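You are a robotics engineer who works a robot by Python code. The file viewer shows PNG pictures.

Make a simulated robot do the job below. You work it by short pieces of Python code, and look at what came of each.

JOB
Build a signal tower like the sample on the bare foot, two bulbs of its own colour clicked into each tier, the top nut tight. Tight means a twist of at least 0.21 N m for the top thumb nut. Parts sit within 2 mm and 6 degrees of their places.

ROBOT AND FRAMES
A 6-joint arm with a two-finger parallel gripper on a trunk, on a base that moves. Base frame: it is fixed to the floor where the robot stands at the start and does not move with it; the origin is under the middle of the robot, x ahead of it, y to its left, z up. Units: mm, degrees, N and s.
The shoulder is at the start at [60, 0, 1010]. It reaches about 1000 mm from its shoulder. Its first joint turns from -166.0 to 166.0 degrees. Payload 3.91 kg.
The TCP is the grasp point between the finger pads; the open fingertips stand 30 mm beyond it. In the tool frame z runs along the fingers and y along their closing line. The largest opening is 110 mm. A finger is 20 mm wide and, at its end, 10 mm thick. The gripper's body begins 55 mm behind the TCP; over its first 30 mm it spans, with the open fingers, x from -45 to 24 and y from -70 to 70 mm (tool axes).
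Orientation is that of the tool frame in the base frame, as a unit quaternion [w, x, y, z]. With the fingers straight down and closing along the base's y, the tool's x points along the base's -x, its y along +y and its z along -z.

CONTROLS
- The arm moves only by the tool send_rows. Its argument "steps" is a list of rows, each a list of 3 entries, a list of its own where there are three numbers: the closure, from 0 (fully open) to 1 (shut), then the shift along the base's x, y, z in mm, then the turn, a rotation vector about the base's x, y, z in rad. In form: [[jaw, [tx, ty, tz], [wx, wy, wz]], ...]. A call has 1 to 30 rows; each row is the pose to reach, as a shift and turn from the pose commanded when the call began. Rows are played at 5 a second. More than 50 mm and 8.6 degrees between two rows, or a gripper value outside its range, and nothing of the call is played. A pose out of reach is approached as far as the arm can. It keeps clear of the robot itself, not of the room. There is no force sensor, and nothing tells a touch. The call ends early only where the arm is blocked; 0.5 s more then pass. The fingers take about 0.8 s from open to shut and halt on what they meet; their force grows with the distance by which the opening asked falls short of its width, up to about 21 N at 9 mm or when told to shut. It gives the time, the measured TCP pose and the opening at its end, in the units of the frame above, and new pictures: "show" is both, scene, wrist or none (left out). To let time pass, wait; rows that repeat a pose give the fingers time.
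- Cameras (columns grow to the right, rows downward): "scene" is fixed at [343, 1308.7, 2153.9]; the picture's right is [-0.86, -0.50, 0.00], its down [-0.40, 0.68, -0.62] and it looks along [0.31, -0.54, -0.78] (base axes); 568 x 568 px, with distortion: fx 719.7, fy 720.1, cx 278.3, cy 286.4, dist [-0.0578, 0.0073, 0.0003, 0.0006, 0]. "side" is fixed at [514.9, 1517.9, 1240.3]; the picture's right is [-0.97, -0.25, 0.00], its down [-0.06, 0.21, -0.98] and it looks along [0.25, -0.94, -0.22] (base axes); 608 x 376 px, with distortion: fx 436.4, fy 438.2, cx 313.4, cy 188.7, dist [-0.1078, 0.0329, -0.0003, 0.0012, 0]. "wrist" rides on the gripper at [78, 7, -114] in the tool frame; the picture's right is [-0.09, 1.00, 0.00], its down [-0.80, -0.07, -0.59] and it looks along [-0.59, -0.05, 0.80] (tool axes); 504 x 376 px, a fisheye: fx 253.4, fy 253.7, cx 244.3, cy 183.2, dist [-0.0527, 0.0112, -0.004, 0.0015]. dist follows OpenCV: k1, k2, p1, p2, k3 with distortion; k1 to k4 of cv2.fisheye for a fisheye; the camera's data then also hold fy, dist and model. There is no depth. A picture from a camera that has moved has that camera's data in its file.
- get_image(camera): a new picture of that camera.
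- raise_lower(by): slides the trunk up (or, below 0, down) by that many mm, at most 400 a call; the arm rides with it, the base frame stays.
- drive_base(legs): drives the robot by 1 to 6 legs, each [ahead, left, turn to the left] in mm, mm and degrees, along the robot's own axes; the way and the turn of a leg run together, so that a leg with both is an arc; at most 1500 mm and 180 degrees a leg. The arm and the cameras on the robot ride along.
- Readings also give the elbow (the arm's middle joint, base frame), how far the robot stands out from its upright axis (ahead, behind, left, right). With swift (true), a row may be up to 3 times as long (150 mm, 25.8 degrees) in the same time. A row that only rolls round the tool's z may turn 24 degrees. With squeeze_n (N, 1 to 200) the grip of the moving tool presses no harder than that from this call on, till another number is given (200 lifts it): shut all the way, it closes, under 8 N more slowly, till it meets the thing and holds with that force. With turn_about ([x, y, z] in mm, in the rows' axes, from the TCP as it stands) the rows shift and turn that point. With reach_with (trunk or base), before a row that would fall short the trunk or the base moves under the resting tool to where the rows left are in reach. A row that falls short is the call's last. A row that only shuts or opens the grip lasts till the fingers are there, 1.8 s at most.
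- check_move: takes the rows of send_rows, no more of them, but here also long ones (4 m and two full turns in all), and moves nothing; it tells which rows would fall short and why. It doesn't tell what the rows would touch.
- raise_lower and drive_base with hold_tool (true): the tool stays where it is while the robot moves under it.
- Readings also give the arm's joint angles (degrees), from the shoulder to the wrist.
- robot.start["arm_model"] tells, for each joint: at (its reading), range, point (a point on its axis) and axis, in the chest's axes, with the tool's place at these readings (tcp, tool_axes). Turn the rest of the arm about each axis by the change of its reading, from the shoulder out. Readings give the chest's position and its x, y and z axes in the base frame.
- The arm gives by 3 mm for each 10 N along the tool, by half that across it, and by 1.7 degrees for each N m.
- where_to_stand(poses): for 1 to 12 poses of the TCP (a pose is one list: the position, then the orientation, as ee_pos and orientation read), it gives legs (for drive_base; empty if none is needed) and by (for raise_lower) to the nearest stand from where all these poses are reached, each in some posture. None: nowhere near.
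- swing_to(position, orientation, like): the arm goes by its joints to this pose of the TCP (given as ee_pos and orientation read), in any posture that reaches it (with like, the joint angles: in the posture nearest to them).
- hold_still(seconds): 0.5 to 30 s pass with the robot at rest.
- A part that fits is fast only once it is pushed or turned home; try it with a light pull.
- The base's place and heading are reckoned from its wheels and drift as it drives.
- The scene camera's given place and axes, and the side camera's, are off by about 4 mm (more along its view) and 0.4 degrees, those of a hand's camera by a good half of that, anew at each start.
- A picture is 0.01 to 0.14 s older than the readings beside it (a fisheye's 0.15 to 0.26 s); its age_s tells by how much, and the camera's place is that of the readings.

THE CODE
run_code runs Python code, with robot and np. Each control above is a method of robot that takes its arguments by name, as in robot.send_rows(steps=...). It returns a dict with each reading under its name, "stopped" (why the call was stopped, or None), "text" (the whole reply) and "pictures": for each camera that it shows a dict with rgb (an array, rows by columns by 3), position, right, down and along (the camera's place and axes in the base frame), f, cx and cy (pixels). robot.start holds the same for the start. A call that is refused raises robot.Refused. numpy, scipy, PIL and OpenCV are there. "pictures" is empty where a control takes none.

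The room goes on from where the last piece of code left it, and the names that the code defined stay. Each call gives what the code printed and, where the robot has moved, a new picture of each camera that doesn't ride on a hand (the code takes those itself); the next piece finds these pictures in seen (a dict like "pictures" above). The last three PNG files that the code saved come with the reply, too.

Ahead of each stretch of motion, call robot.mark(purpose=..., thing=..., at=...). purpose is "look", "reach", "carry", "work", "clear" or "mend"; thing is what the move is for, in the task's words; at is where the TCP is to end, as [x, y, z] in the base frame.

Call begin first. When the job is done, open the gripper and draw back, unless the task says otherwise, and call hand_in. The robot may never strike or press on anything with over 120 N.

Request:
begin()

```text
The code runs in /workdir/runs/start0.
t: 0.0
ee_pos: [313.3, 530.4, 998.7]
orientation: [0.001, -0.079, 0.997, -0.001]
opening: 109.9
joint angles: [-70.8, 42.6, 0.0, 64.6, 0.0, 72.7, 61.7]
elbow: [143.9, 240.3, 1359.0]
trunk travel left (down, up): [-425.0, 115.0]
robot x, y, heading: [-3.6, -0.2, -0.1]
stands out: [361.0, 280.0, 602.0, 280.0]
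chest position: [-0.7, 2.5, 1010.2]
chest axes: [[1.0, 0.0, -0.0003], [0.0, 1.0, -0.0019], [0.0003, 0.0019, 1.0]]
at 0 s; pictures: scene, side
```

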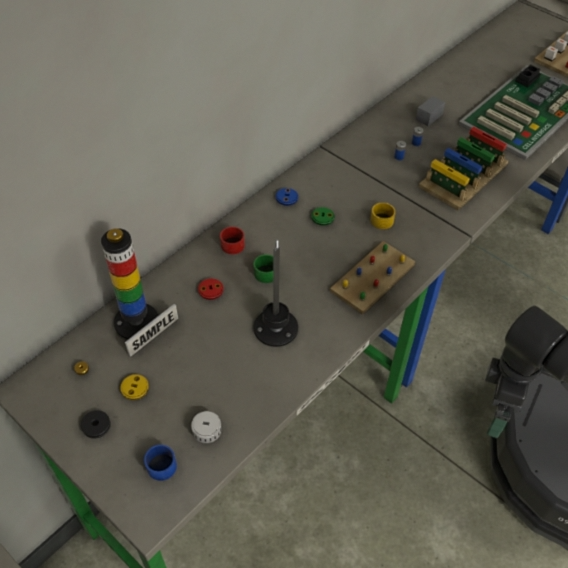

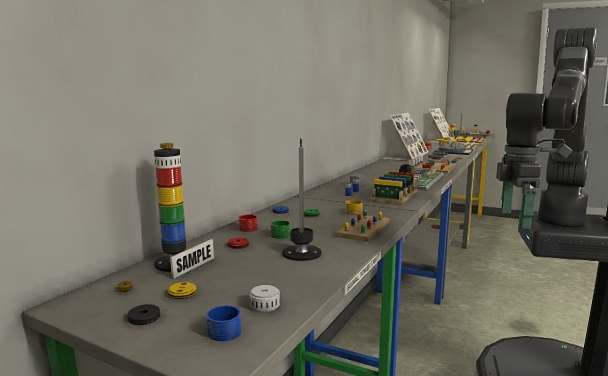

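```python
import numpy as np, cv2, json
from PIL import Image
S=robot.start
print(S.keys())
for k,v in S.items():
    if k not in('pictures','text'): print(k,v)
print(S['text'])
for n,p in S['pictures'].items():
    print(n,{k:(v if k!='rgb' else v.shape) for k,v in p.items()})
def crop(p,box,sc,fn):
    im=Image.fromarray(p['rgb'] if isinstance(p,dict) else p).crop(box)
    im=im.resize((int(im.width*sc),int(im.height*sc)),Image.LANCZOS); im.save(fn)
crop(S['pictures']['scene'],(40,160,440,500),3.5,'a.png')
crop(S['pictures']['side'],(90,120,420,360),4,'b.png')
w=robot.get_image(camera='wrist')
print(w['text'])
p=w['pictures']['wrist'];print({k:(v if k!='rgb' else v.shape) for k,v in p.items()})
crop(p,(0,0,504,376),2,'c.png')
```

```text
dict_keys(['stopped', 'text', 't', 'ee_pos', 'orientation', 'opening', 'joint angles', 'elbow', 'trunk travel left (down, up)', 'robot x, y, heading', 'stands out', 'chest position', 'chest axes', 'pictures', 'arm_model'])
stopped None
t 0.0
ee_pos [313.3, 530.4, 998.7]
orientation [0.001, -0.079, 0.997, -0.001]
opening 109.9
joint angles [-70.8, 42.6, 0.0, 64.6, 0.0, 72.7, 61.7]
elbow [143.9, 240.3, 1359.0]
trunk travel left (down, up) [-425.0, 115.0]
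robot x, y, heading [-3.6, -0.2, -0.1]
stands out [361.0, 280.0, 602.0, 280.0]
chest position [-0.7, 2.5, 1010.2]
chest axes [[1.0, 0.0, -0.0003], [0.0, 1.0, -0.0019], [0.0003, 0.0019, 1.0]]
arm_model {'at': [-70.79, 42.63, 0.0, 64.65, 0.01, 72.67, 61.68], 'range': [[-164.0, 164.0], [-84.0, 118.0], [0.0, 0.0], [2.0, 152.0], [-164.0, 164.0], [-115.0, 115.0], [-172.0, 172.0]], 'point': [[59.8, -1.6, -179.9], [59.7, -1.9, 0.1], [88.5, 80.4, 95.2], [143.4, 237.7, 350.8], [174.7, 327.7, 269.0], [313.1, 527.1, 196.7], [313.1, 527.3, 126.7]], 'axis': [[0.0003, 0.0019, -1.0], [-0.9443, 0.329, 0.0004], [0.0, 0.0, 0.0], [-0.9443, 0.329, 0.0004], [0.3142, 0.9022, -0.2953], [-0.9443, 0.3291, 0.0006], [0.0003, 0.0028, -1.0]], 'slides': [False, False, False, False, False, False, False], 'tcp': [313.2, 527.7, -8.3], 'tool_axes': [[-0.9874, -0.1583, -0.0007], [-0.1583, 0.9874, 0.0027], [0.0003, 0.0028, -1.0]]}
t: 0.0
ee_pos: [313.3, 530.4, 998.7]
orientation: [0.001, -0.079, 0.997, -0.001]
opening: 109.9
joint angles: [-70.8, 42.6, 0.0, 64.6, 0.0, 72.7, 61.7]
elbow: [143.9, 240.3, 1359.0]
trunk travel left (down, up): [-425.0, 115.0]
robot x, y, heading: [-3.6, -0.2, -0.1]
stands out: [361.0, 280.0, 602.0, 280.0]
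chest position: [-0.7, 2.5, 1010.2]
chest axes: [[1.0, 0.0, -0.0003], [0.0, 1.0, -0.0019], [0.0003, 0.0019, 1.0]]
scene {'position': array([ 343. , 1308.7, 2153.9]), 'right': array([-0.8632, -0.5049,  0.    ]), 'down': array([-0.396 ,  0.6771, -0.6203]), 'along': array([ 0.3132, -0.5354, -0.7844]), 'f': 719.7, 'cx': 278.3, 'cy': 286.4, 'fy': 720.1, 'dist': array([-0.0578,  0.0073,  0.0003,  0.0006,  0.    ]), 'model': 'radial', 'age_s': 0.041, 'rgb': (568, 568, 3)}
wrist {'position': array([ 235.8,  527. , 1114.1]), 'right': array([-0.0706,  0.9975, -0.0011]), 'down': array([0.8021, 0.0575, 0.5945]), 'along': array([ 0.593 ,  0.041 , -0.8041]), 'f': 253.4, 'cx': 244.3, 'cy': 183.2, 'fy': 253.7, 'dist': array([-0.0527,  0.0112, -0.004 ,  0.0015]), 'model': 'fisheye', 'age_s': 0.258, 'rgb': (376, 504, 3)}
side {'position': array([ 514.9, 1517.9, 1240.3]), 'right': array([-0.967 , -0.2546,  0.    ]), 'down': array([-0.0552,  0.2098, -0.9762]), 'along': array([ 0.2485, -0.944 , -0.217 ]), 'f': 436.4, 'cx': 313.4, 'cy': 188.7, 'fy': 438.2, 'dist': array([-0.1078,  0.0329, -0.0003,  0.0012,  0.    ]), 'model': 'radial', 'age_s': 0.037, 'rgb': (376, 608, 3)}
taken
{'position': array([ 235.8,  527. , 1114.1]), 'right': array([-0.0706,  0.9975, -0.0011]), 'down': array([0.8021, 0.0575, 0.5945]), 'along': array([ 0.593 ,  0.041 , -0.8041]), 'f': 253.4, 'cx': 244.3, 'cy': 183.2, 'fy': 253.7, 'dist': array([-0.0527,  0.0112, -0.004 ,  0.0015]), 'model': 'fisheye', 'age_s': 0.258, 'rgb': (376, 504, 3)}
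at 0 s; pictures: a.png, b.png, c.png
```

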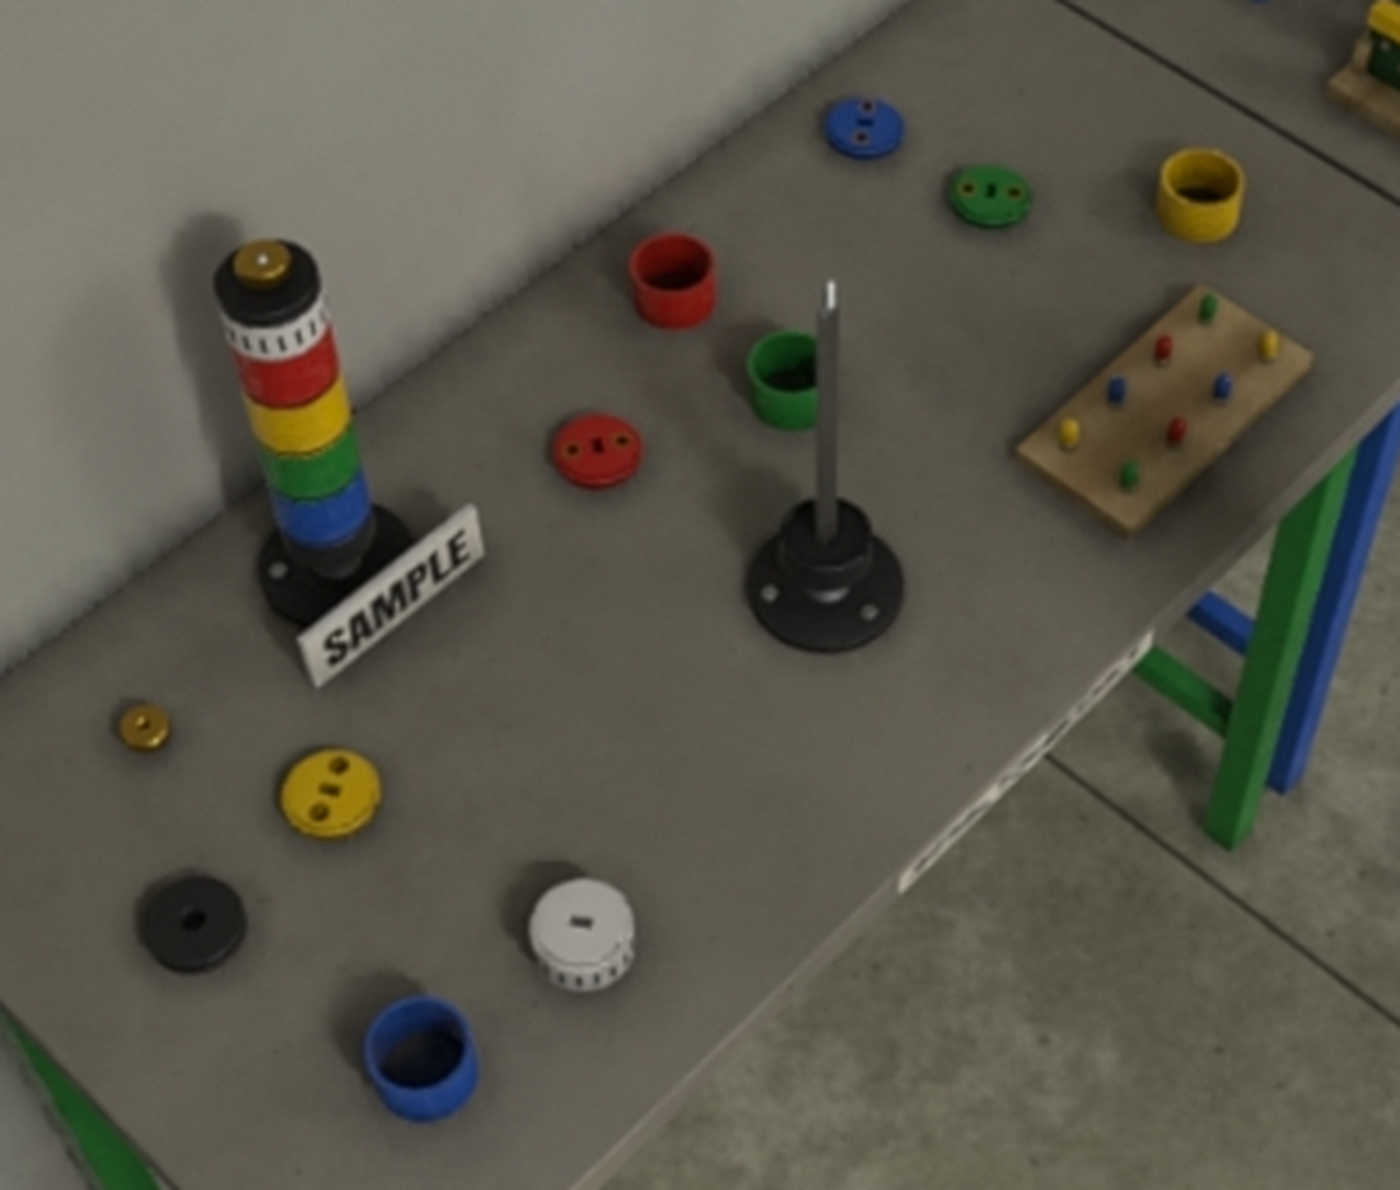

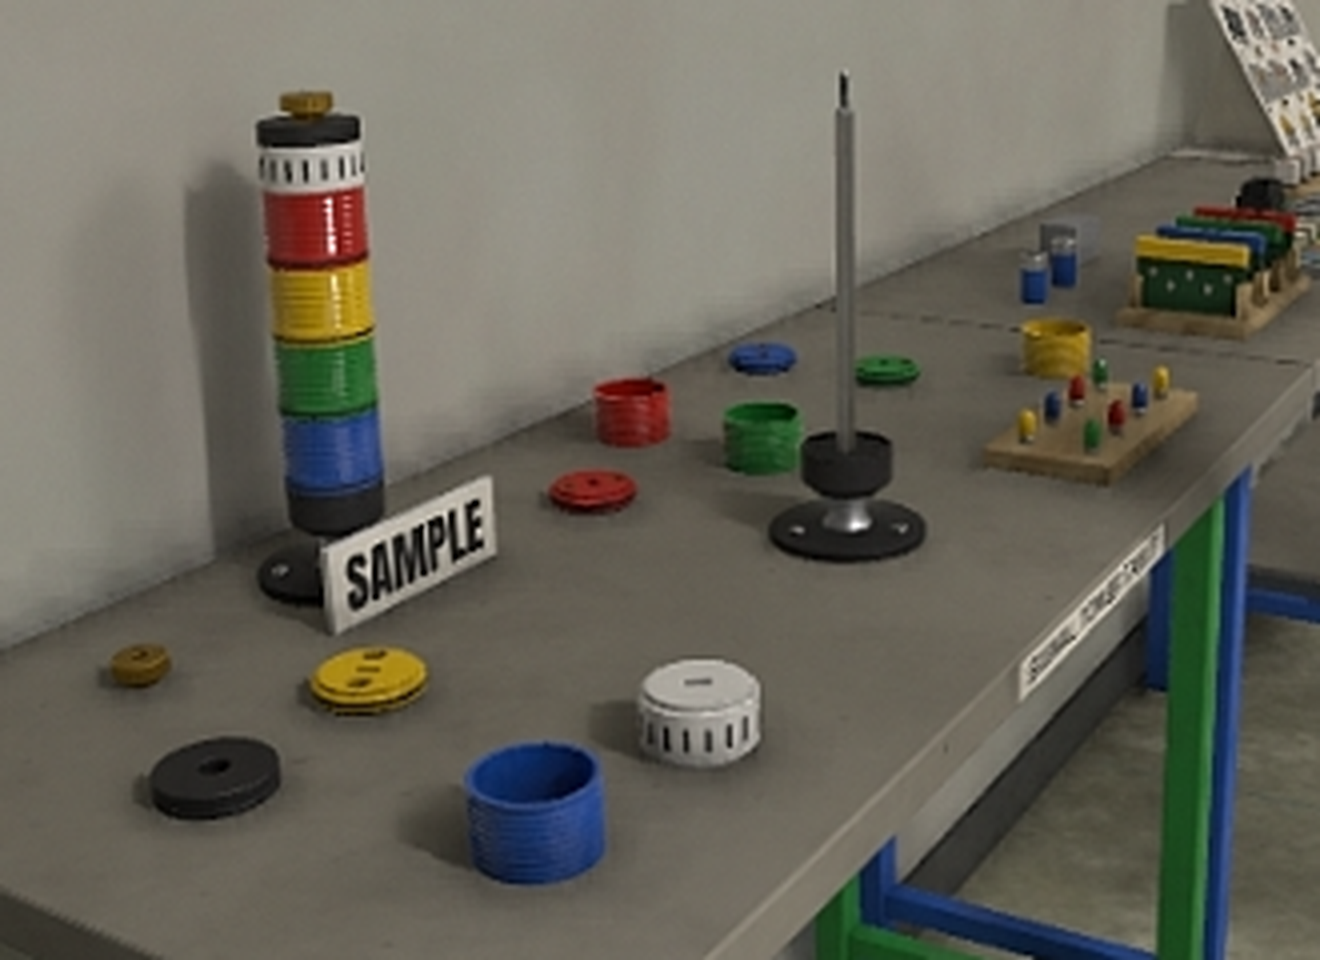

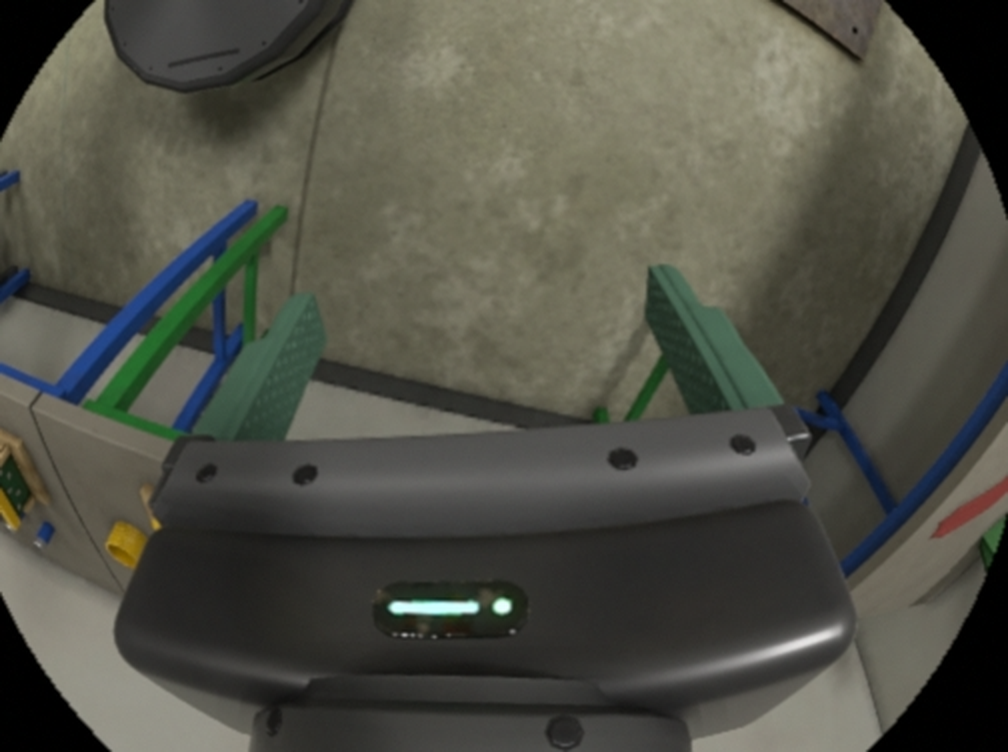

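```python
from scipy.spatial.transform import Rotation as Rot
from scipy.optimize import least_squares
def camR(p):
    R=np.array([p['right'],p['down'],p['along']],float)
    U,_,Vt=np.linalg.svd(R); return U@Vt
def K(p): return np.array([[p['f'],0,p['cx']],[0,p.get('fy',p['f']),p['cy']],[0,0,1.]])
def proj(p,X):
    X=np.atleast_2d(np.array(X,float)); Xc=(X-p['position'])@camR(p).T
    if p['model']=='fisheye':
        r=np.hypot(Xc[:,0],Xc[:,1]); th=np.arctan2(r,Xc[:,2]); k=p['dist']
        td=th*(1+k[0]*th**2+k[1]*th**4+k[2]*th**6+k[3]*th**8)
        s=td/np.maximum(r,1e-9)
        return np.c_[p['f']*Xc[:,0]*s+p['cx'],p['fy']*Xc[:,1]*s+p['cy']]
    return cv2.projectPoints(Xc.reshape(-1,1,3),np.zeros(3),np.zeros(3),K(p),np.array(p['dist'],float))[0].reshape(-1,2)
def ray(p,uv):
    uv=np.atleast_2d(np.array(uv,float))
    if p['model']=='fisheye':
        x=(uv[:,0]-p['cx'])/p['f']; y=(uv[:,1]-p['cy'])/p['fy']; td=np.hypot(x,y); th=td.copy(); k=p['dist']
        for _ in range(20):
            f=th*(1+k[0]*th**2+k[1]*th**4+k[2]*th**6+k[3]*th**8)-td
            d=1+3*k[0]*th**2+5*k[1]*th**4+7*k[2]*th**6+9*k[3]*th**8
            th-=f/d
        s=np.sin(th)/np.maximum(td,1e-9); d=np.c_[x*s,y*s,np.cos(th)]
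    else:
        n=cv2.undistortPoints(uv.reshape(-1,1,2),K(p),np.array(p['dist'],float)).reshape(-1,2)
        d=np.c_[n,np.ones(len(n))]; d/=np.linalg.norm(d,axis=1)[:,None]
    return d@camR(p)
def onz(p,uv,z):
    d=ray(p,uv); t=(z-p['position'][2])/d[:,2]; return (p['position']+d*t[:,None]).squeeze()
def tri(*obs):
    A=np.zeros((3,3));b=np.zeros(3)
    for p,uv in obs:
        d=ray(p,uv)[0]; M=np.eye(3)-np.outer(d,d); A+=M; b+=M@p['position']
    X=np.linalg.solve(A,b)
    return X,[float(np.linalg.norm(proj(p,X)[0]-uv)) for p,uv in obs]
sc=S['pictures']['scene']; sd=S['pictures']['side']
A=lambda x,y:np.array([40+x/3.5-.5,160+y/3.5-.5]); B=lambda x,y:np.array([90+x/4-.5,120+y/4-.5])
pts={'rodtip':((831,283),(844,71)),'rodshoulder':((829,310),(845,108)),'foot top':((826,535),(847,447)),'bolt1':((769,593),(797,529)),'bolt2':((870,611),(901,527)),
'nut':((143,722),(140,654)),'cap':((194,918),(214,767)),'buzzer':((582,921),(699,682)),'ydisc':((330,790),(369,669)),'rdisc':((598,445),(593,484)),'gdisc':((991,190),(887,364)),'bdisc':((865,121),(762,353)),
'blens':((420,1043),(535,775)),'rlens':((672,262),(631,388)),'glens':((792,362),(763,412)),'ylens':((1201,176),(1056,329)),
'sample nut':((262,260),(307,95)),
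'y1':((1069,430),(1026,421)),'b1':((1117,387),(1052,402)),'r1':((1163,346),(1077,386)),'g1':((1208,305),(1101,369)),
'g2':((1129,473),(1093,431)),'r2':((1177,428),(1117,411)),'b2':((1222,385),(1139,394)),'y2':((1268,343),(1161,377))}
P0={}
for k,(a,b) in pts.items():
    X,e=tri((sc,A(*a)),(sd,B(*b))); P0[k]=X; print(k,X.round(1),np.round(e,1))
X,e=tri((sc,np.array([148,556])),(sd,np.array([0,0])))
for uv in [(0,385),(147,553),(470,238),(321,146)]: print(uv,onz(sc,uv,750),onz(sc,uv,800))
```

```text
rodtip [ 809.6  517.4 1133.8] [0.3 0.3]
rodshoulder [ 809.6  518.1 1112. ] [0.1 0.1]
foot top [811.2 517.5 900.1] [0.7 0.6]
bolt1 [836.3 545.1 853.5] [0.9 0.8]
bolt2 [774.7 525.  853.5] [0.8 0.7]
nut [1113.3  818.7  854.6] [1.7 1.8]
cap [1004.2  905.9  851. ] [1.5 1.7]
buzzer [802.3 803.3 874. ] [1.1 1.2]
ydisc [986.1 799.4 854.9] [1.5 1.5]
rdisc [994.9 500.1 853.1] [1.  0.8]
gdisc [880.1 167.  855.9] [0.9 0.7]
bdisc [995.3 148.6 852.4] [0.5 0.4]
blens [836.3 910.6 875.9] [1.4 1.6]
rlens [1027.9  356.2  877.1] [0.9 0.7]
glens [910.4 392.7 878.4] [0.8 0.6]
ylens [749.9  98.7 877.3] [0.7 0.5]
sample nut [1090.2  656.5 1128.6] [0.8 0.7]
y1 [728.4 347.1 872.3] [0.4 0.4]
b1 [717.6 299.3 873.3] [0.3 0.2]
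r1 [706.8 251.5 872.9] [0.4 0.3]
g1 [695.6 204.2 874.3] [0.5 0.4]
g2 [678.8 359.5 872.7] [0.5 0.4]
r2 [668.2 311.  873.6] [0.3 0.3]
b2 [658.3 262.8 873.3] [0.3 0.3]
y2 [647.1 214.3 873.9] [0.3 0.2]
(0, 385) [1304.12906248  914.2065251   750.        ] [1269.89838143  928.25643873  800.        ]
(147, 553) [ 790.95457299 1047.32342334  750.        ] [ 775.00063848 1056.63236902  800.        ]
(470, 238) [549.27949898 -45.30295834 750.        ] [541.93283971   2.91995491 800.        ]
(321, 146) [1061.25619036 -168.49625303  750.        ] [1035.67544421 -115.88580168  800.        ]
at 0 s; pictures: none, as the robot has not moved
```

```python
w0=p
for uv in [(850,575),(1005,370),(935,535),(1005,485),(880,605)]:
    print(uv,onz(w0,np.array(uv)/2,843).round(),onz(w0,np.array(uv)/2,0).round())
for uv in [(858,58),(825,398),(600,412),(283,212),(250,205),(190,88),(970,130)]:
    print('floor',uv,onz(w0,np.array(uv)/2,0).round())
AM=S['arm_model']; q0=np.array(AM['at']); JP=np.array(AM['point']); JA=np.array(AM['axis']); RNG=np.array(AM['range'])
T0p=np.array(AM['tcp']); T0R=np.array(AM['tool_axes']).T; U_,_,V_=np.linalg.svd(T0R); T0R=U_@V_
IDX=[0,1,3,4,5,6]
def fk(q,full=False):
    R=np.eye(3); t=np.zeros(3); ps=[]
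    for i in IDX:
        ps.append(R@JP[i]+t)
        Ri=Rot.from_rotvec(JA[i]/np.linalg.norm(JA[i])*np.radians(q[i]-q0[i])).as_matrix()
        t=R@(JP[i]-Ri@JP[i])+t; R=R@Ri
    return (R@T0p+t,R@T0R,ps) if full else (R@T0p+t,R@T0R)
def ik(P,R,chest,qi):
    def res(x):
        q=np.zeros(7);q[IDX]=x;a,b=fk(q)
        return np.r_[a+chest-P,200*Rot.from_matrix(b@R.T).as_rotvec()]
    r=least_squares(res,np.array(qi,float)[IDX],method='lm'); q=np.zeros(7);q[IDX]=r.x
    return q,float(np.linalg.norm(r.fun))
def q2R(q): return Rot.from_quat([q[1],q[2],q[3],q[0]]).as_matrix()
def R2q(R): x=Rot.from_matrix(R).as_quat(); return [x[3],x[0],x[1],x[2]]
RD=np.diag([-1.,1,-1])
def Rz(a): return Rot.from_euler('z',a,degrees=True).as_matrix()
def Ry(a): return Rot.from_euler('y',a,degrees=True).as_matrix()
def ori(yaw,tilt=0):
    # yaw: direction the camera looks (vertical tool); tilt>0 leans the fingers toward the camera's side so that the camera gets on top
    return Rz(yaw)@Ry(tilt)@RD
chest=np.array([353,615,1100.])
for k in ['bdisc','gdisc','rdisc','ydisc','nut','cap','blens','ylens','buzzer','b1','rodtip']:
    P=P0[k]+[0,0,30]; az=np.degrees(np.arctan2(P[1]-615,P[0]-413))
    q,e=ik(P,ori(az),chest,[-az,40,0,65,0,70,0]); print(k,round(az),round(np.hypot(P[1]-615,P[0]-413)),q.round(),round(e,2))
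crop(sd,(470,0,608,376),4,'a.png'); crop(sc,(440,280,568,568),4,'b.png')
```

```text
(850, 575) [ 806. 1144.  843.] [2579. 3062.    0.]
(1005, 370) [ 397. 1162.  843.] [ 897. 3138.    0.]
(935, 535) [ 744. 1341.  843.] [2323. 3874.   -0.]
(1005, 485) [ 640. 1517.  843.] [1898. 4596.    0.]
(880, 605) [1007. 1419.  843.] [3406. 4193.    0.]
floor (858, 58) [  14. 1456.    0.]
floor (825, 398) [1111. 1776.    0.]
floor (600, 412) [1203.  929.    0.]
floor (283, 212) [627.  52.   0.]
floor (250, 205) [605. -39.   0.]
floor (190, 88) [ 280. -190.    0.]
floor (970, 130) [  20. 2040.    0.]
bdisc -39 746 [34. 78.  0. 28. -0. 74.  5.] 0.0
gdisc -44 647 [38. 65.  0. 58. -0. 57.  6.] 0.0
rdisc -11 593 [ 5. 60.  0. 70. -0. 50.  7.] 0.0
ydisc 18 602 [-24.  61.   0.  68.  -0.  51.   6.] 0.0
nut 16 729 [-21.  76.   0.  34.  -0.  71.   5.] 0.0
cap 26 659 [-32.  67.   0.  55.  -0.  59.   6.] 0.0
blens 35 516 [-42.  51.   0.  86.  -0.  43.   7.] 0.0
ylens -57 617 [51. 60.  0. 65. -0. 55.  6.] 0.0
buzzer 26 432 [-35.  46.   0. 101.  -0.  33.   9.] 0.0
b1 -46 439 [ 37.  46.   0. 100.  -0.  34.   9.] 0.0
rodtip -14 408 [ 4. 17.  0. 91. -0. 72. 10.] 0.0
at 0 s; pictures: a.png, b.png
```

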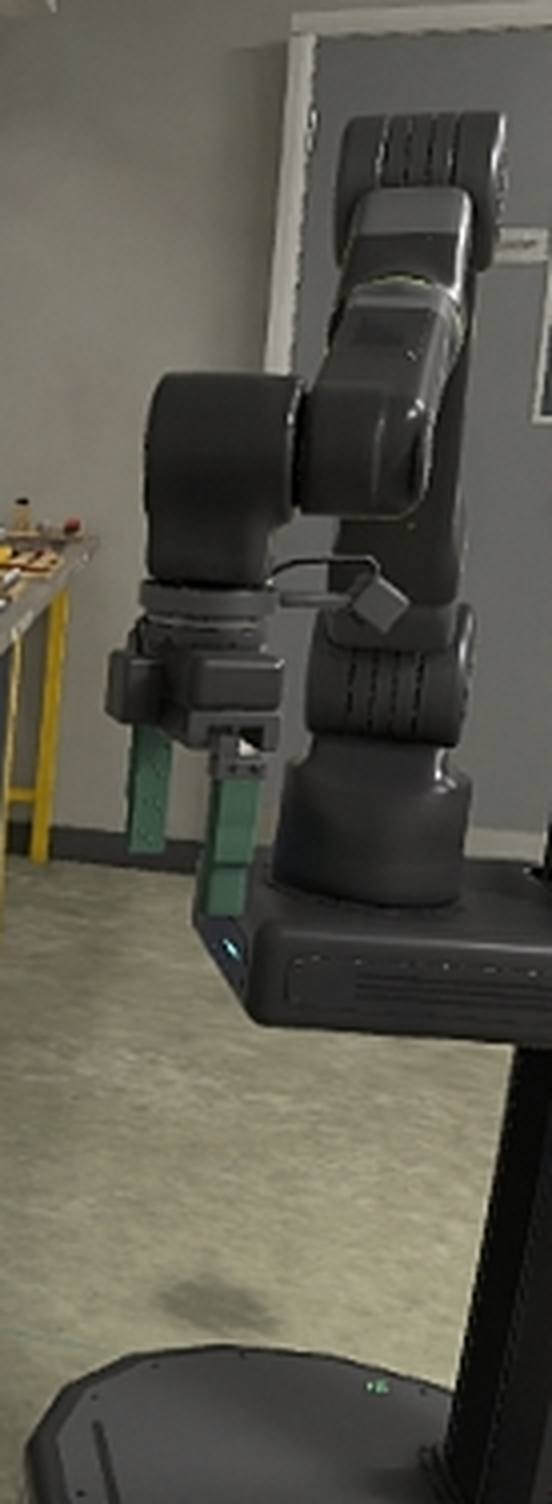

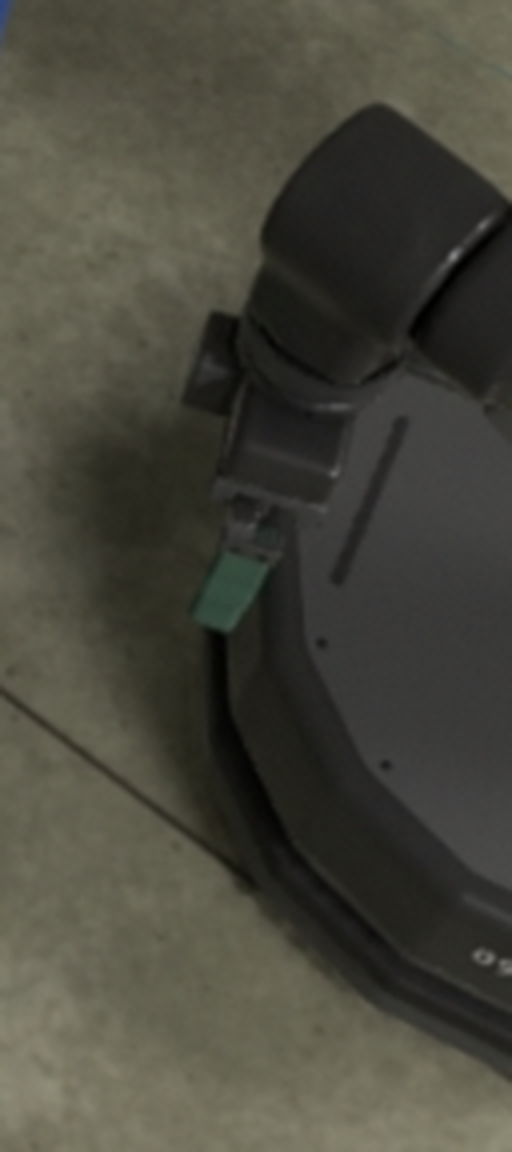

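```python
def topview(p,z,x0,x1,y0,y1,s,interp=cv2.INTER_CUBIC):
    # image up = +x, image left = +y ; s = px per mm
    xs=x1-(np.arange(int((x1-x0)*s))+.5)/s; ys=y1-(np.arange(int((y1-y0)*s))+.5)/s
    Y,X=np.meshgrid(ys,xs); uv=proj(p,np.c_[X.ravel(),Y.ravel(),np.full(X.size,z)]).astype(np.float32)
    return cv2.remap(p['rgb'],uv[:,0].reshape(X.shape),uv[:,1].reshape(X.shape),interp)
Image.fromarray(topview(w0,843,0,1400,0,2000,.5)).save('a.png')
Image.fromarray(topview(sc,843,0,1400,-200,1400,.7)).save('b.png')
crop(w0,(370,100,504,376),5,'c.png')
```

```text
at 0 s; pictures: a.png, b.png, c.png
```

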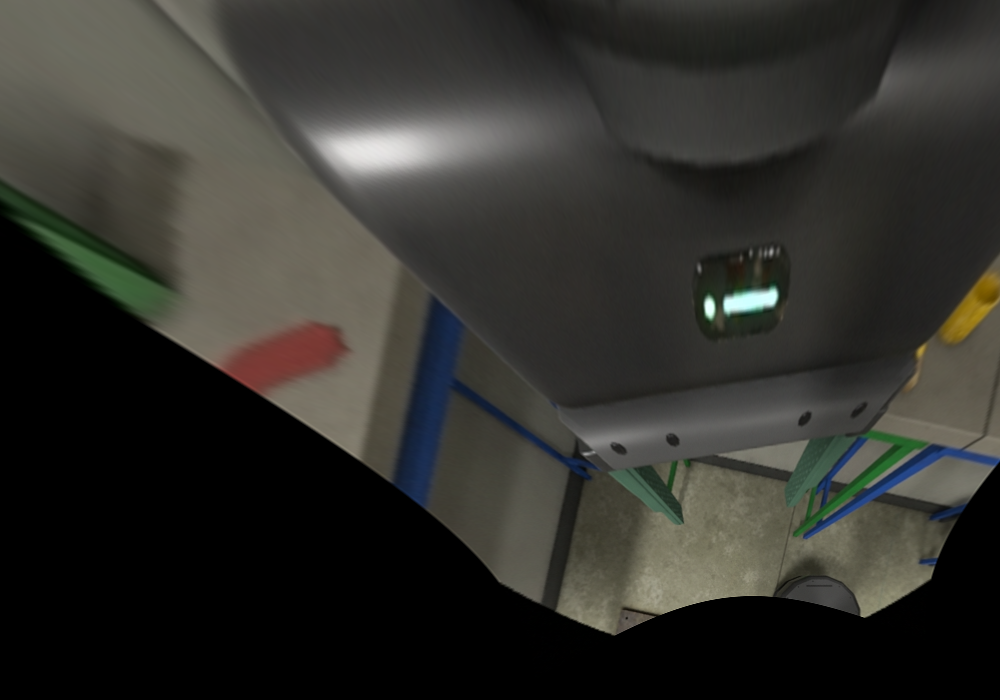

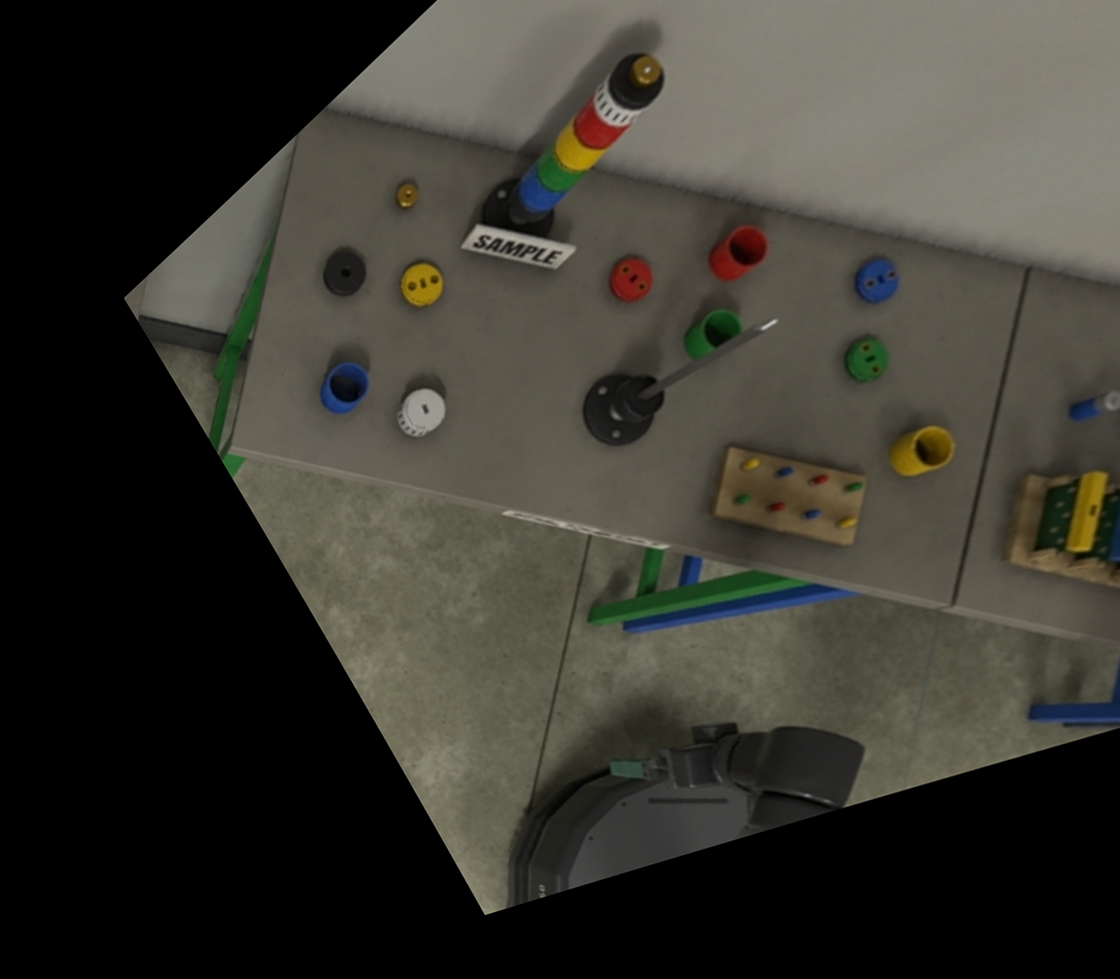

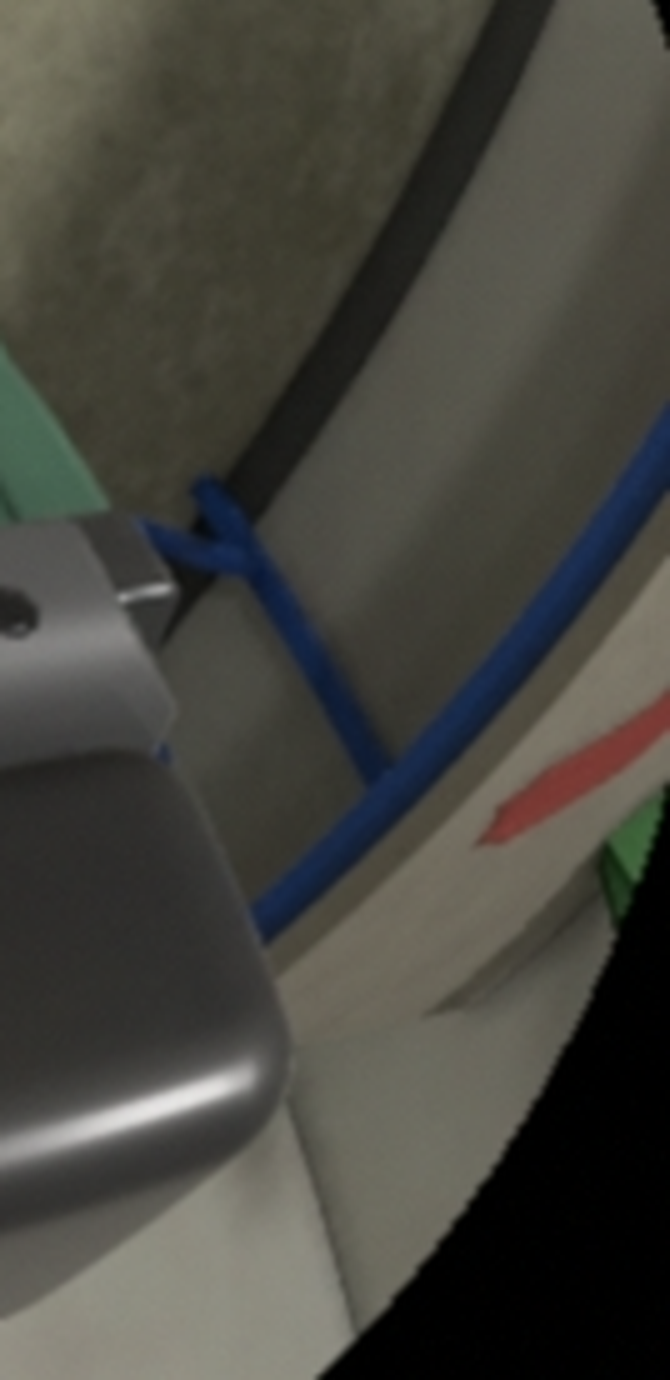

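```python
def show(r):
    print({k:r[k] for k in ('stopped','t','ee_pos','orientation','opening','joint angles','robot x, y, heading','chest position') if k in r})
phi=np.radians(-12.3); M=np.array([[np.sin(phi),-(1-np.cos(phi))],[1-np.cos(phi),np.sin(phi)]])/phi
al=np.linalg.solve(M,np.array([354,622.]));print(al)
robot.mark(purpose='reach',thing='blue bulb',at=[773,1073,1089])
r=robot.raise_lower(by=90); show(r)
r=robot.drive_base(legs=[[float(al[0]),float(al[1]),-12.3]]); show(r); print(r['text'])
w=robot.get_image(camera='wrist'); print(w.keys()); crop(w['pictures']['wrist'],(0,0,504,376),2.5,'a.png')
```

```text
[285.87535044 657.60695765]
{'stopped': None, 't': 1.6, 'ee_pos': [313.7, 531.1, 1088.3], 'orientation': [0.001, -0.079, 0.997, -0.001], 'opening': 109.9, 'joint angles': [-70.7, 42.7, 0.0, 64.6, 0.0, 72.7, 61.6], 'robot x, y, heading': [-3.6, -0.2, -0.1], 'chest position': [0.5, 2.2, 1099.9]}
{'stopped': None, 't': 5.8, 'ee_pos': [775.5, 1066.1, 1089.1], 'orientation': [-0.001, 0.032, 0.999, -0.001], 'opening': 109.9, 'joint angles': [-70.8, 42.6, 0.0, 64.6, 0.0, 72.8, 61.7], 'robot x, y, heading': [351.9, 620.3, -12.8], 'chest position': [350.9, 617.9, 1101.0]}
t: 5.8
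ee_pos: [775.5, 1066.1, 1089.1]
orientation: [-0.001, 0.032, 0.999, -0.001]
opening: 109.9
joint angles: [-70.8, 42.6, 0.0, 64.6, 0.0, 72.8, 61.7]
elbow: [545.3, 819.8, 1448.2]
trunk travel left (down, up): [-515.0, 25.0]
robot x, y, heading: [351.9, 620.3, -12.8]
stands out: [361.0, 280.0, 603.0, 280.0]
chest position: [350.9, 617.9, 1101.0]
chest axes: [[0.9751, -0.2219, -0.0003], [0.2219, 0.9751, -0.002], [0.0007, 0.0019, 1.0]]
dict_keys(['stopped', 'text', 'taken', 'pictures'])
at 6 s; pictures: scene, side, a.png
```

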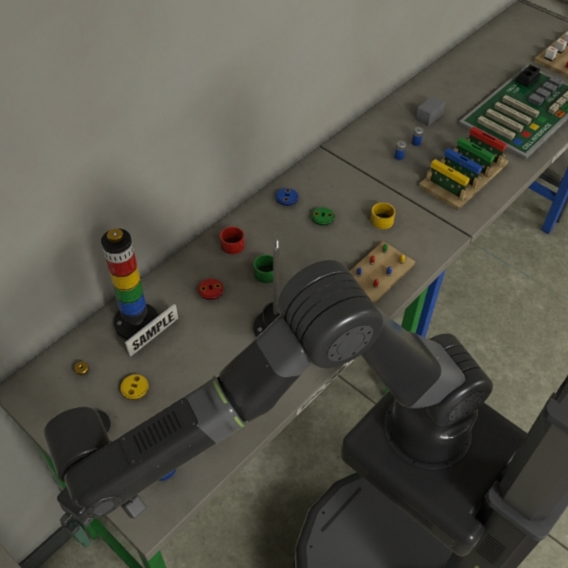

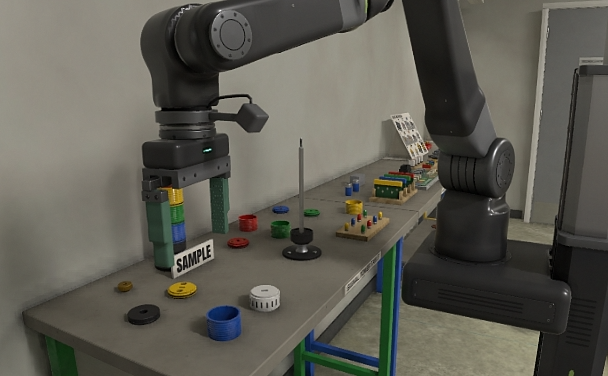

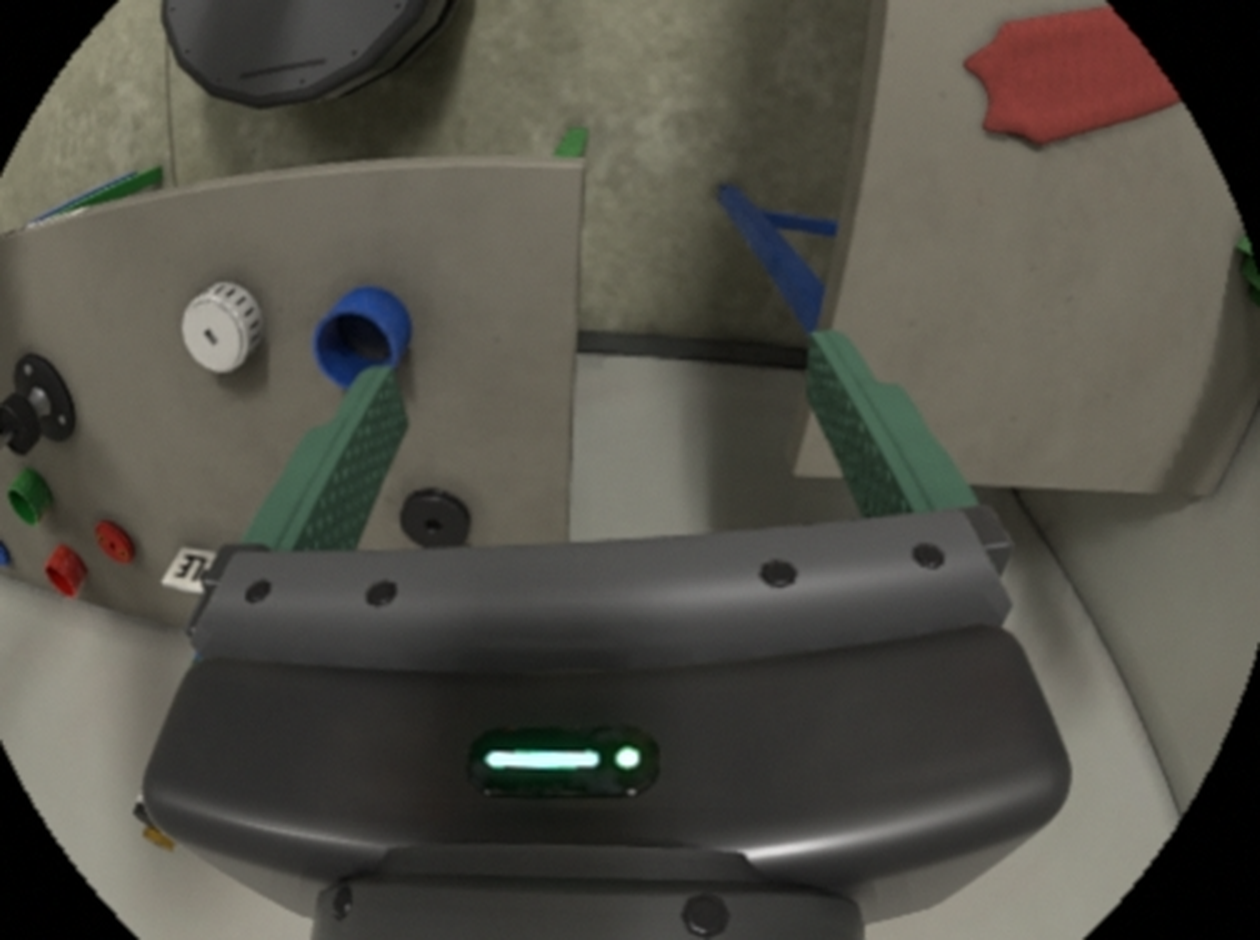

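```python
from scipy.interpolate import CubicSpline, PchipInterpolator
np.set_printoptions(suppress=True,linewidth=160)
class St: pass
G=St(); G.p=np.array(r['ee_pos'],float); G.R=q2R(r['orientation']); G.jaw=0.; G.r=r; G.pics={}; G.log=[]
def J(mm): return float(np.clip(1-mm/110.,0,1))
def path(wps,jaw=None,v=45.,w=8.0,p0=None,R0=None,j0=None,jr=(0,1),nmin=2,ease=2.0):
    """wps: list of (pos,R or None). smooth path through them -> list of (jaw,pos,R)"""
    ps=[G.p if p0 is None else np.array(p0,float)]; Rs=[G.R if R0 is None else R0]; j0=G.jaw if j0 is None else j0
    for a,b in wps: ps.append(np.array(a,float)); Rs.append(Rs[-1] if b is None else b)
    rv=[np.zeros(3)]
    d=[max(np.linalg.norm(ps[i+1]-ps[i])/v,np.degrees(Rot.from_matrix(Rs[i+1]@Rs[i].T).magnitude())/w,1e-3) for i in range(len(ps)-1)]
    s=np.r_[0,np.cumsum(d)]
    fp=PchipInterpolator(s,np.array(ps))
    qs=[Rot.from_matrix(R).as_quat() for R in Rs]
    for i in range(1,len(qs)):
        if qs[i]@qs[i-1]<0: qs[i]=-qs[i]
    fq=PchipInterpolator(s,np.array(qs))
    ss=np.linspace(0,s[-1],800); PP=fp(ss); RR=Rot.from_quat(fq(ss))
    ds=np.maximum(np.linalg.norm(np.diff(PP,axis=0),axis=1)/v,np.degrees((RR[1:]*RR[:-1].inv()).magnitude())/w)+1e-9
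    L=np.r_[0,np.cumsum(ds)]
    n=max(nmin,int(np.ceil(L[-1]+ease*.75)))
    while True:
        k=np.arange(n)+.5; vel=np.minimum(1,np.minimum(k,n-k)/max(ease,1e-6)+0.05); c=np.cumsum(vel)/vel.sum()*L[-1]
        if np.diff(np.r_[0,c]).max()<=1.0: break
        n+=1
    sk=np.interp(c,L,ss); out=[]
    for i,x in enumerate(sk):
        f=np.clip(((i+1)/n-jr[0])/max(jr[1]-jr[0],1e-6),0,1)
        out.append((j0 if jaw is None else j0+(jaw-j0)*f,fp(x),Rot.from_quat(fq(x)).as_matrix()))
    return out
def mkrows(pl): return [[float(j),[float(x) for x in (p_-G.p)],[float(x) for x in Rot.from_matrix(R@G.R.T).as_rotvec()]] for j,p_,R in pl]
def meas():
    return np.array(G.r['ee_pos'],float),q2R(G.r['orientation'])
def play(pl,quiet=False,**kw):
    for i in range(0,len(pl),30):
        ch=pl[i:i+30]; r=robot.send_rows(steps=mkrows(ch),**kw); G.r=r
        G.jaw,G.p,G.R=ch[-1][0],np.array(ch[-1][1]),ch[-1][2]
        mp,mR=meas(); G.log.append((G.p.copy(),G.R.copy(),r))
        if not quiet or r['stopped']:
            print('t',r['t'],'stop',r['stopped'],'pos',mp,'err',(mp-G.p).round(1),'rot',np.degrees(Rot.from_matrix(mR@G.R.T).as_rotvec()).round(2),'open',r['opening'],'q',r['joint angles'],'chest',r['chest position'])
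        if r['stopped']:
            print(r['text']); raise RuntimeError('stopped')
    return r
def qplan(pl,step=1,verbose=True):
    q=np.array(G.r['joint angles'],float); cp=np.array(G.r['chest position']); CA=np.array(G.r['chest axes']).T; out=[]
    for j,p_,R in pl[::step]:
        q,e=ik(CA.T@(p_-cp),CA.T@R,np.zeros(3),q); out.append(np.r_[q,e])
    out=np.array(out)
    if verbose: print('n',len(pl),'qmin',out.min(0).round(),'qmax',out.max(0).round(1),'end',out[-1].round(),'dq',np.abs(np.diff(out,axis=0)).max(0).round() if len(out)>1 else '')
    return out
def snap(name,fn=None,box=(0,0,504,260),sc_=3,n=4):
    ims=[]
    for i in range(n):
        w=robot.get_image(camera='wrist')['pictures']['wrist']; ims.append(w['rgb'].astype(np.float32))
    w=dict(w); w['f32']=np.mean(ims,0); w['rgb']=np.clip(w['f32']+.5,0,255).astype(np.uint8); w['spread']=float(np.std(ims,0).mean())
    w['tp'],w['tR']=meas(); w['cp'],w['cR']=G.p.copy(),G.R.copy(); w['open']=G.r['opening']; w['q']=G.r['joint angles']
    G.pics[name]=w
    if fn: crop(w,box,sc_,fn)
    return w
snap('start')
pl=path([((795,780,1175),ori(-5)),((782,540,1188),ori(-13))],jaw=J(60))
qplan(pl); print(robot.check_move(steps=mkrows(pl))['text'])
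robot.mark(purpose='reach',thing='blue bulb',at=[717,299,895])
play(pl); w=snap('rod1','a.png'); print(w['spread'],w['age_s'])
```

```text
n 14 qmin [-70.  11.   0.  65.  -0.  73.  13.   0.] qmax [-13.2  42.    0.   93.2   0.   75.4  60.8   0. ] end [-13.  12.   0.  93.  -0.  75.  13.   0.] dq [7. 4. 0. 4. 0. 0. 5. 0.]
every row is in reach
t 9.0 stop None pos [ 782.8  537.6 1186.8] err [ 0.8 -2.4 -1.2] rot [ 0.07 -0.35  0.14] open 59.8 q [-12.6, 11.2, 0.0, 93.3, 0.1, 75.1, 12.5] chest [352.3, 617.5, 1100.3]
2.972985029220581 0.236
at 9 s; pictures: scene, side, a.png
```

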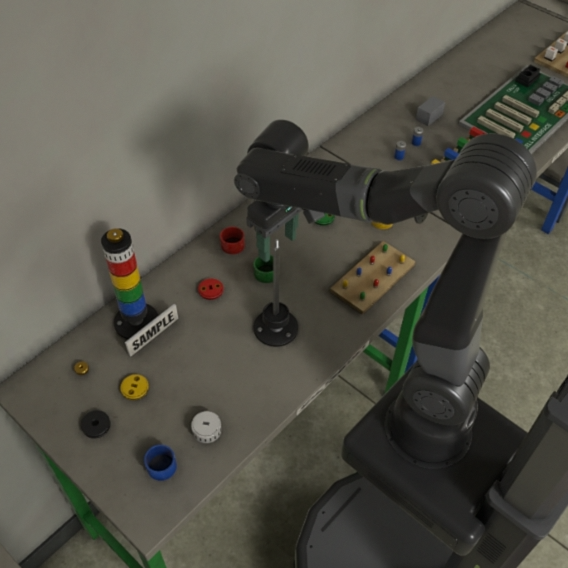

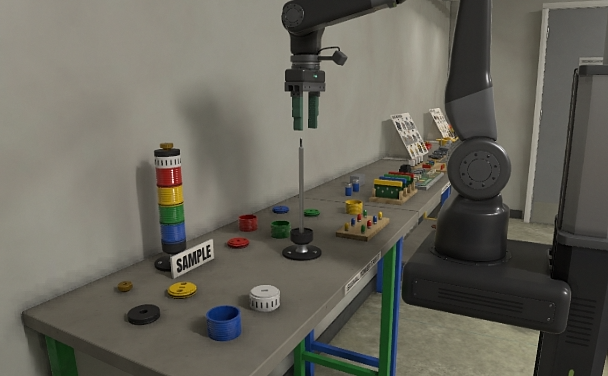

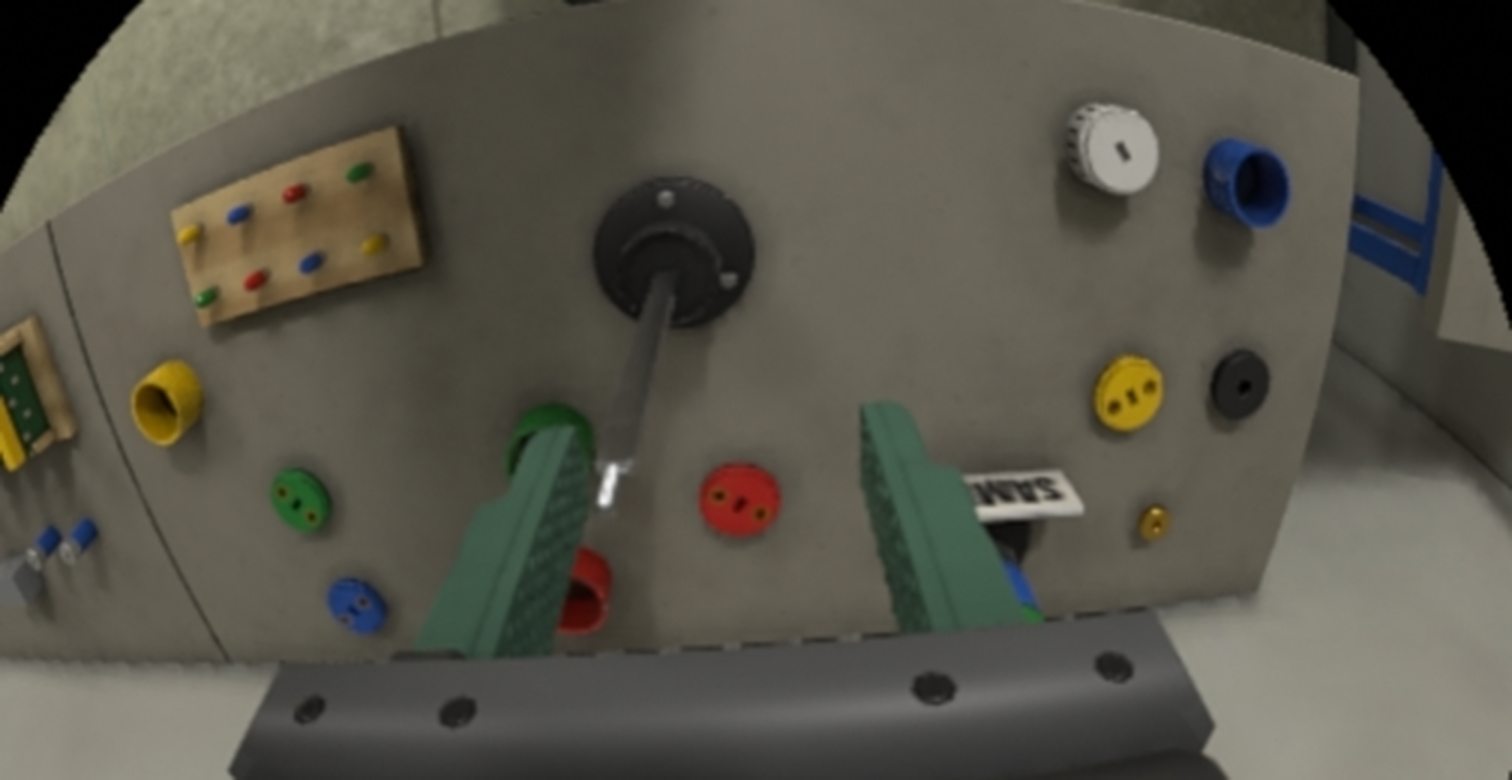

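```python
ims=[robot.get_image(camera='wrist') for i in range(4)]
for x in ims: print(x['text'],x['taken'],x['pictures']['wrist']['position'],x['pictures']['wrist']['along'],x['pictures']['wrist']['age_s'])
a=[x['pictures']['wrist']['rgb'].astype(float) for x in ims]
print([np.abs(a[i]-a[0]).mean() for i in range(4)],np.abs(a[0]-w['f32']).mean())
print(w['position'],w['tp'],(w['position']-w['tp'])@w['tR'],(camR(w)@w['tR']).round(4))
for nm in ['start']:
    x=G.pics[nm]; print((x['position']-x['tp'])@x['tR'],(camR(x)@x['tR']).round(4))
w=snap('rod1',n=16)
def gam(im,g=0.6): return (255*(np.clip(im,0,255)/255.)**g).astype(np.uint8)
crop(gam(w['f32']),(170,50,280,190),9,'a.png')
Image.fromarray(topview(w,855,560,1200,0,1000,1.5)).save('b.png')
```

```text
taken  [ 707.3  561.7 1301.1] [ 0.5702 -0.1806 -0.8014] 0.236
taken  [ 707.3  561.7 1301.1] [ 0.5702 -0.1806 -0.8014] 0.236
taken  [ 707.3  561.7 1301.1] [ 0.5702 -0.1806 -0.8014] 0.236
taken  [ 707.3  561.7 1301.1] [ 0.5702 -0.1806 -0.8014] 0.236
[np.float64(0.0), np.float64(4.889515084993809), np.float64(2.9310867668580434), np.float64(4.472992654508612)] 1.0453917419509176
[ 707.3  561.7 1301.1] [ 782.8  537.6 1186.8] [  78.31290958    6.99938336 -114.73293697] [[-0.0878  0.9961 -0.0009]
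 [-0.8015 -0.0712 -0.5937]
 [-0.5915 -0.0514  0.8047]]
[  77.76405713    7.31650166 -114.46501746] [[-0.0885  0.9961  0.0009]
 [-0.8006 -0.0706 -0.595 ]
 [-0.5926 -0.0534  0.8037]]
at 9 s; pictures: a.png, b.png
```

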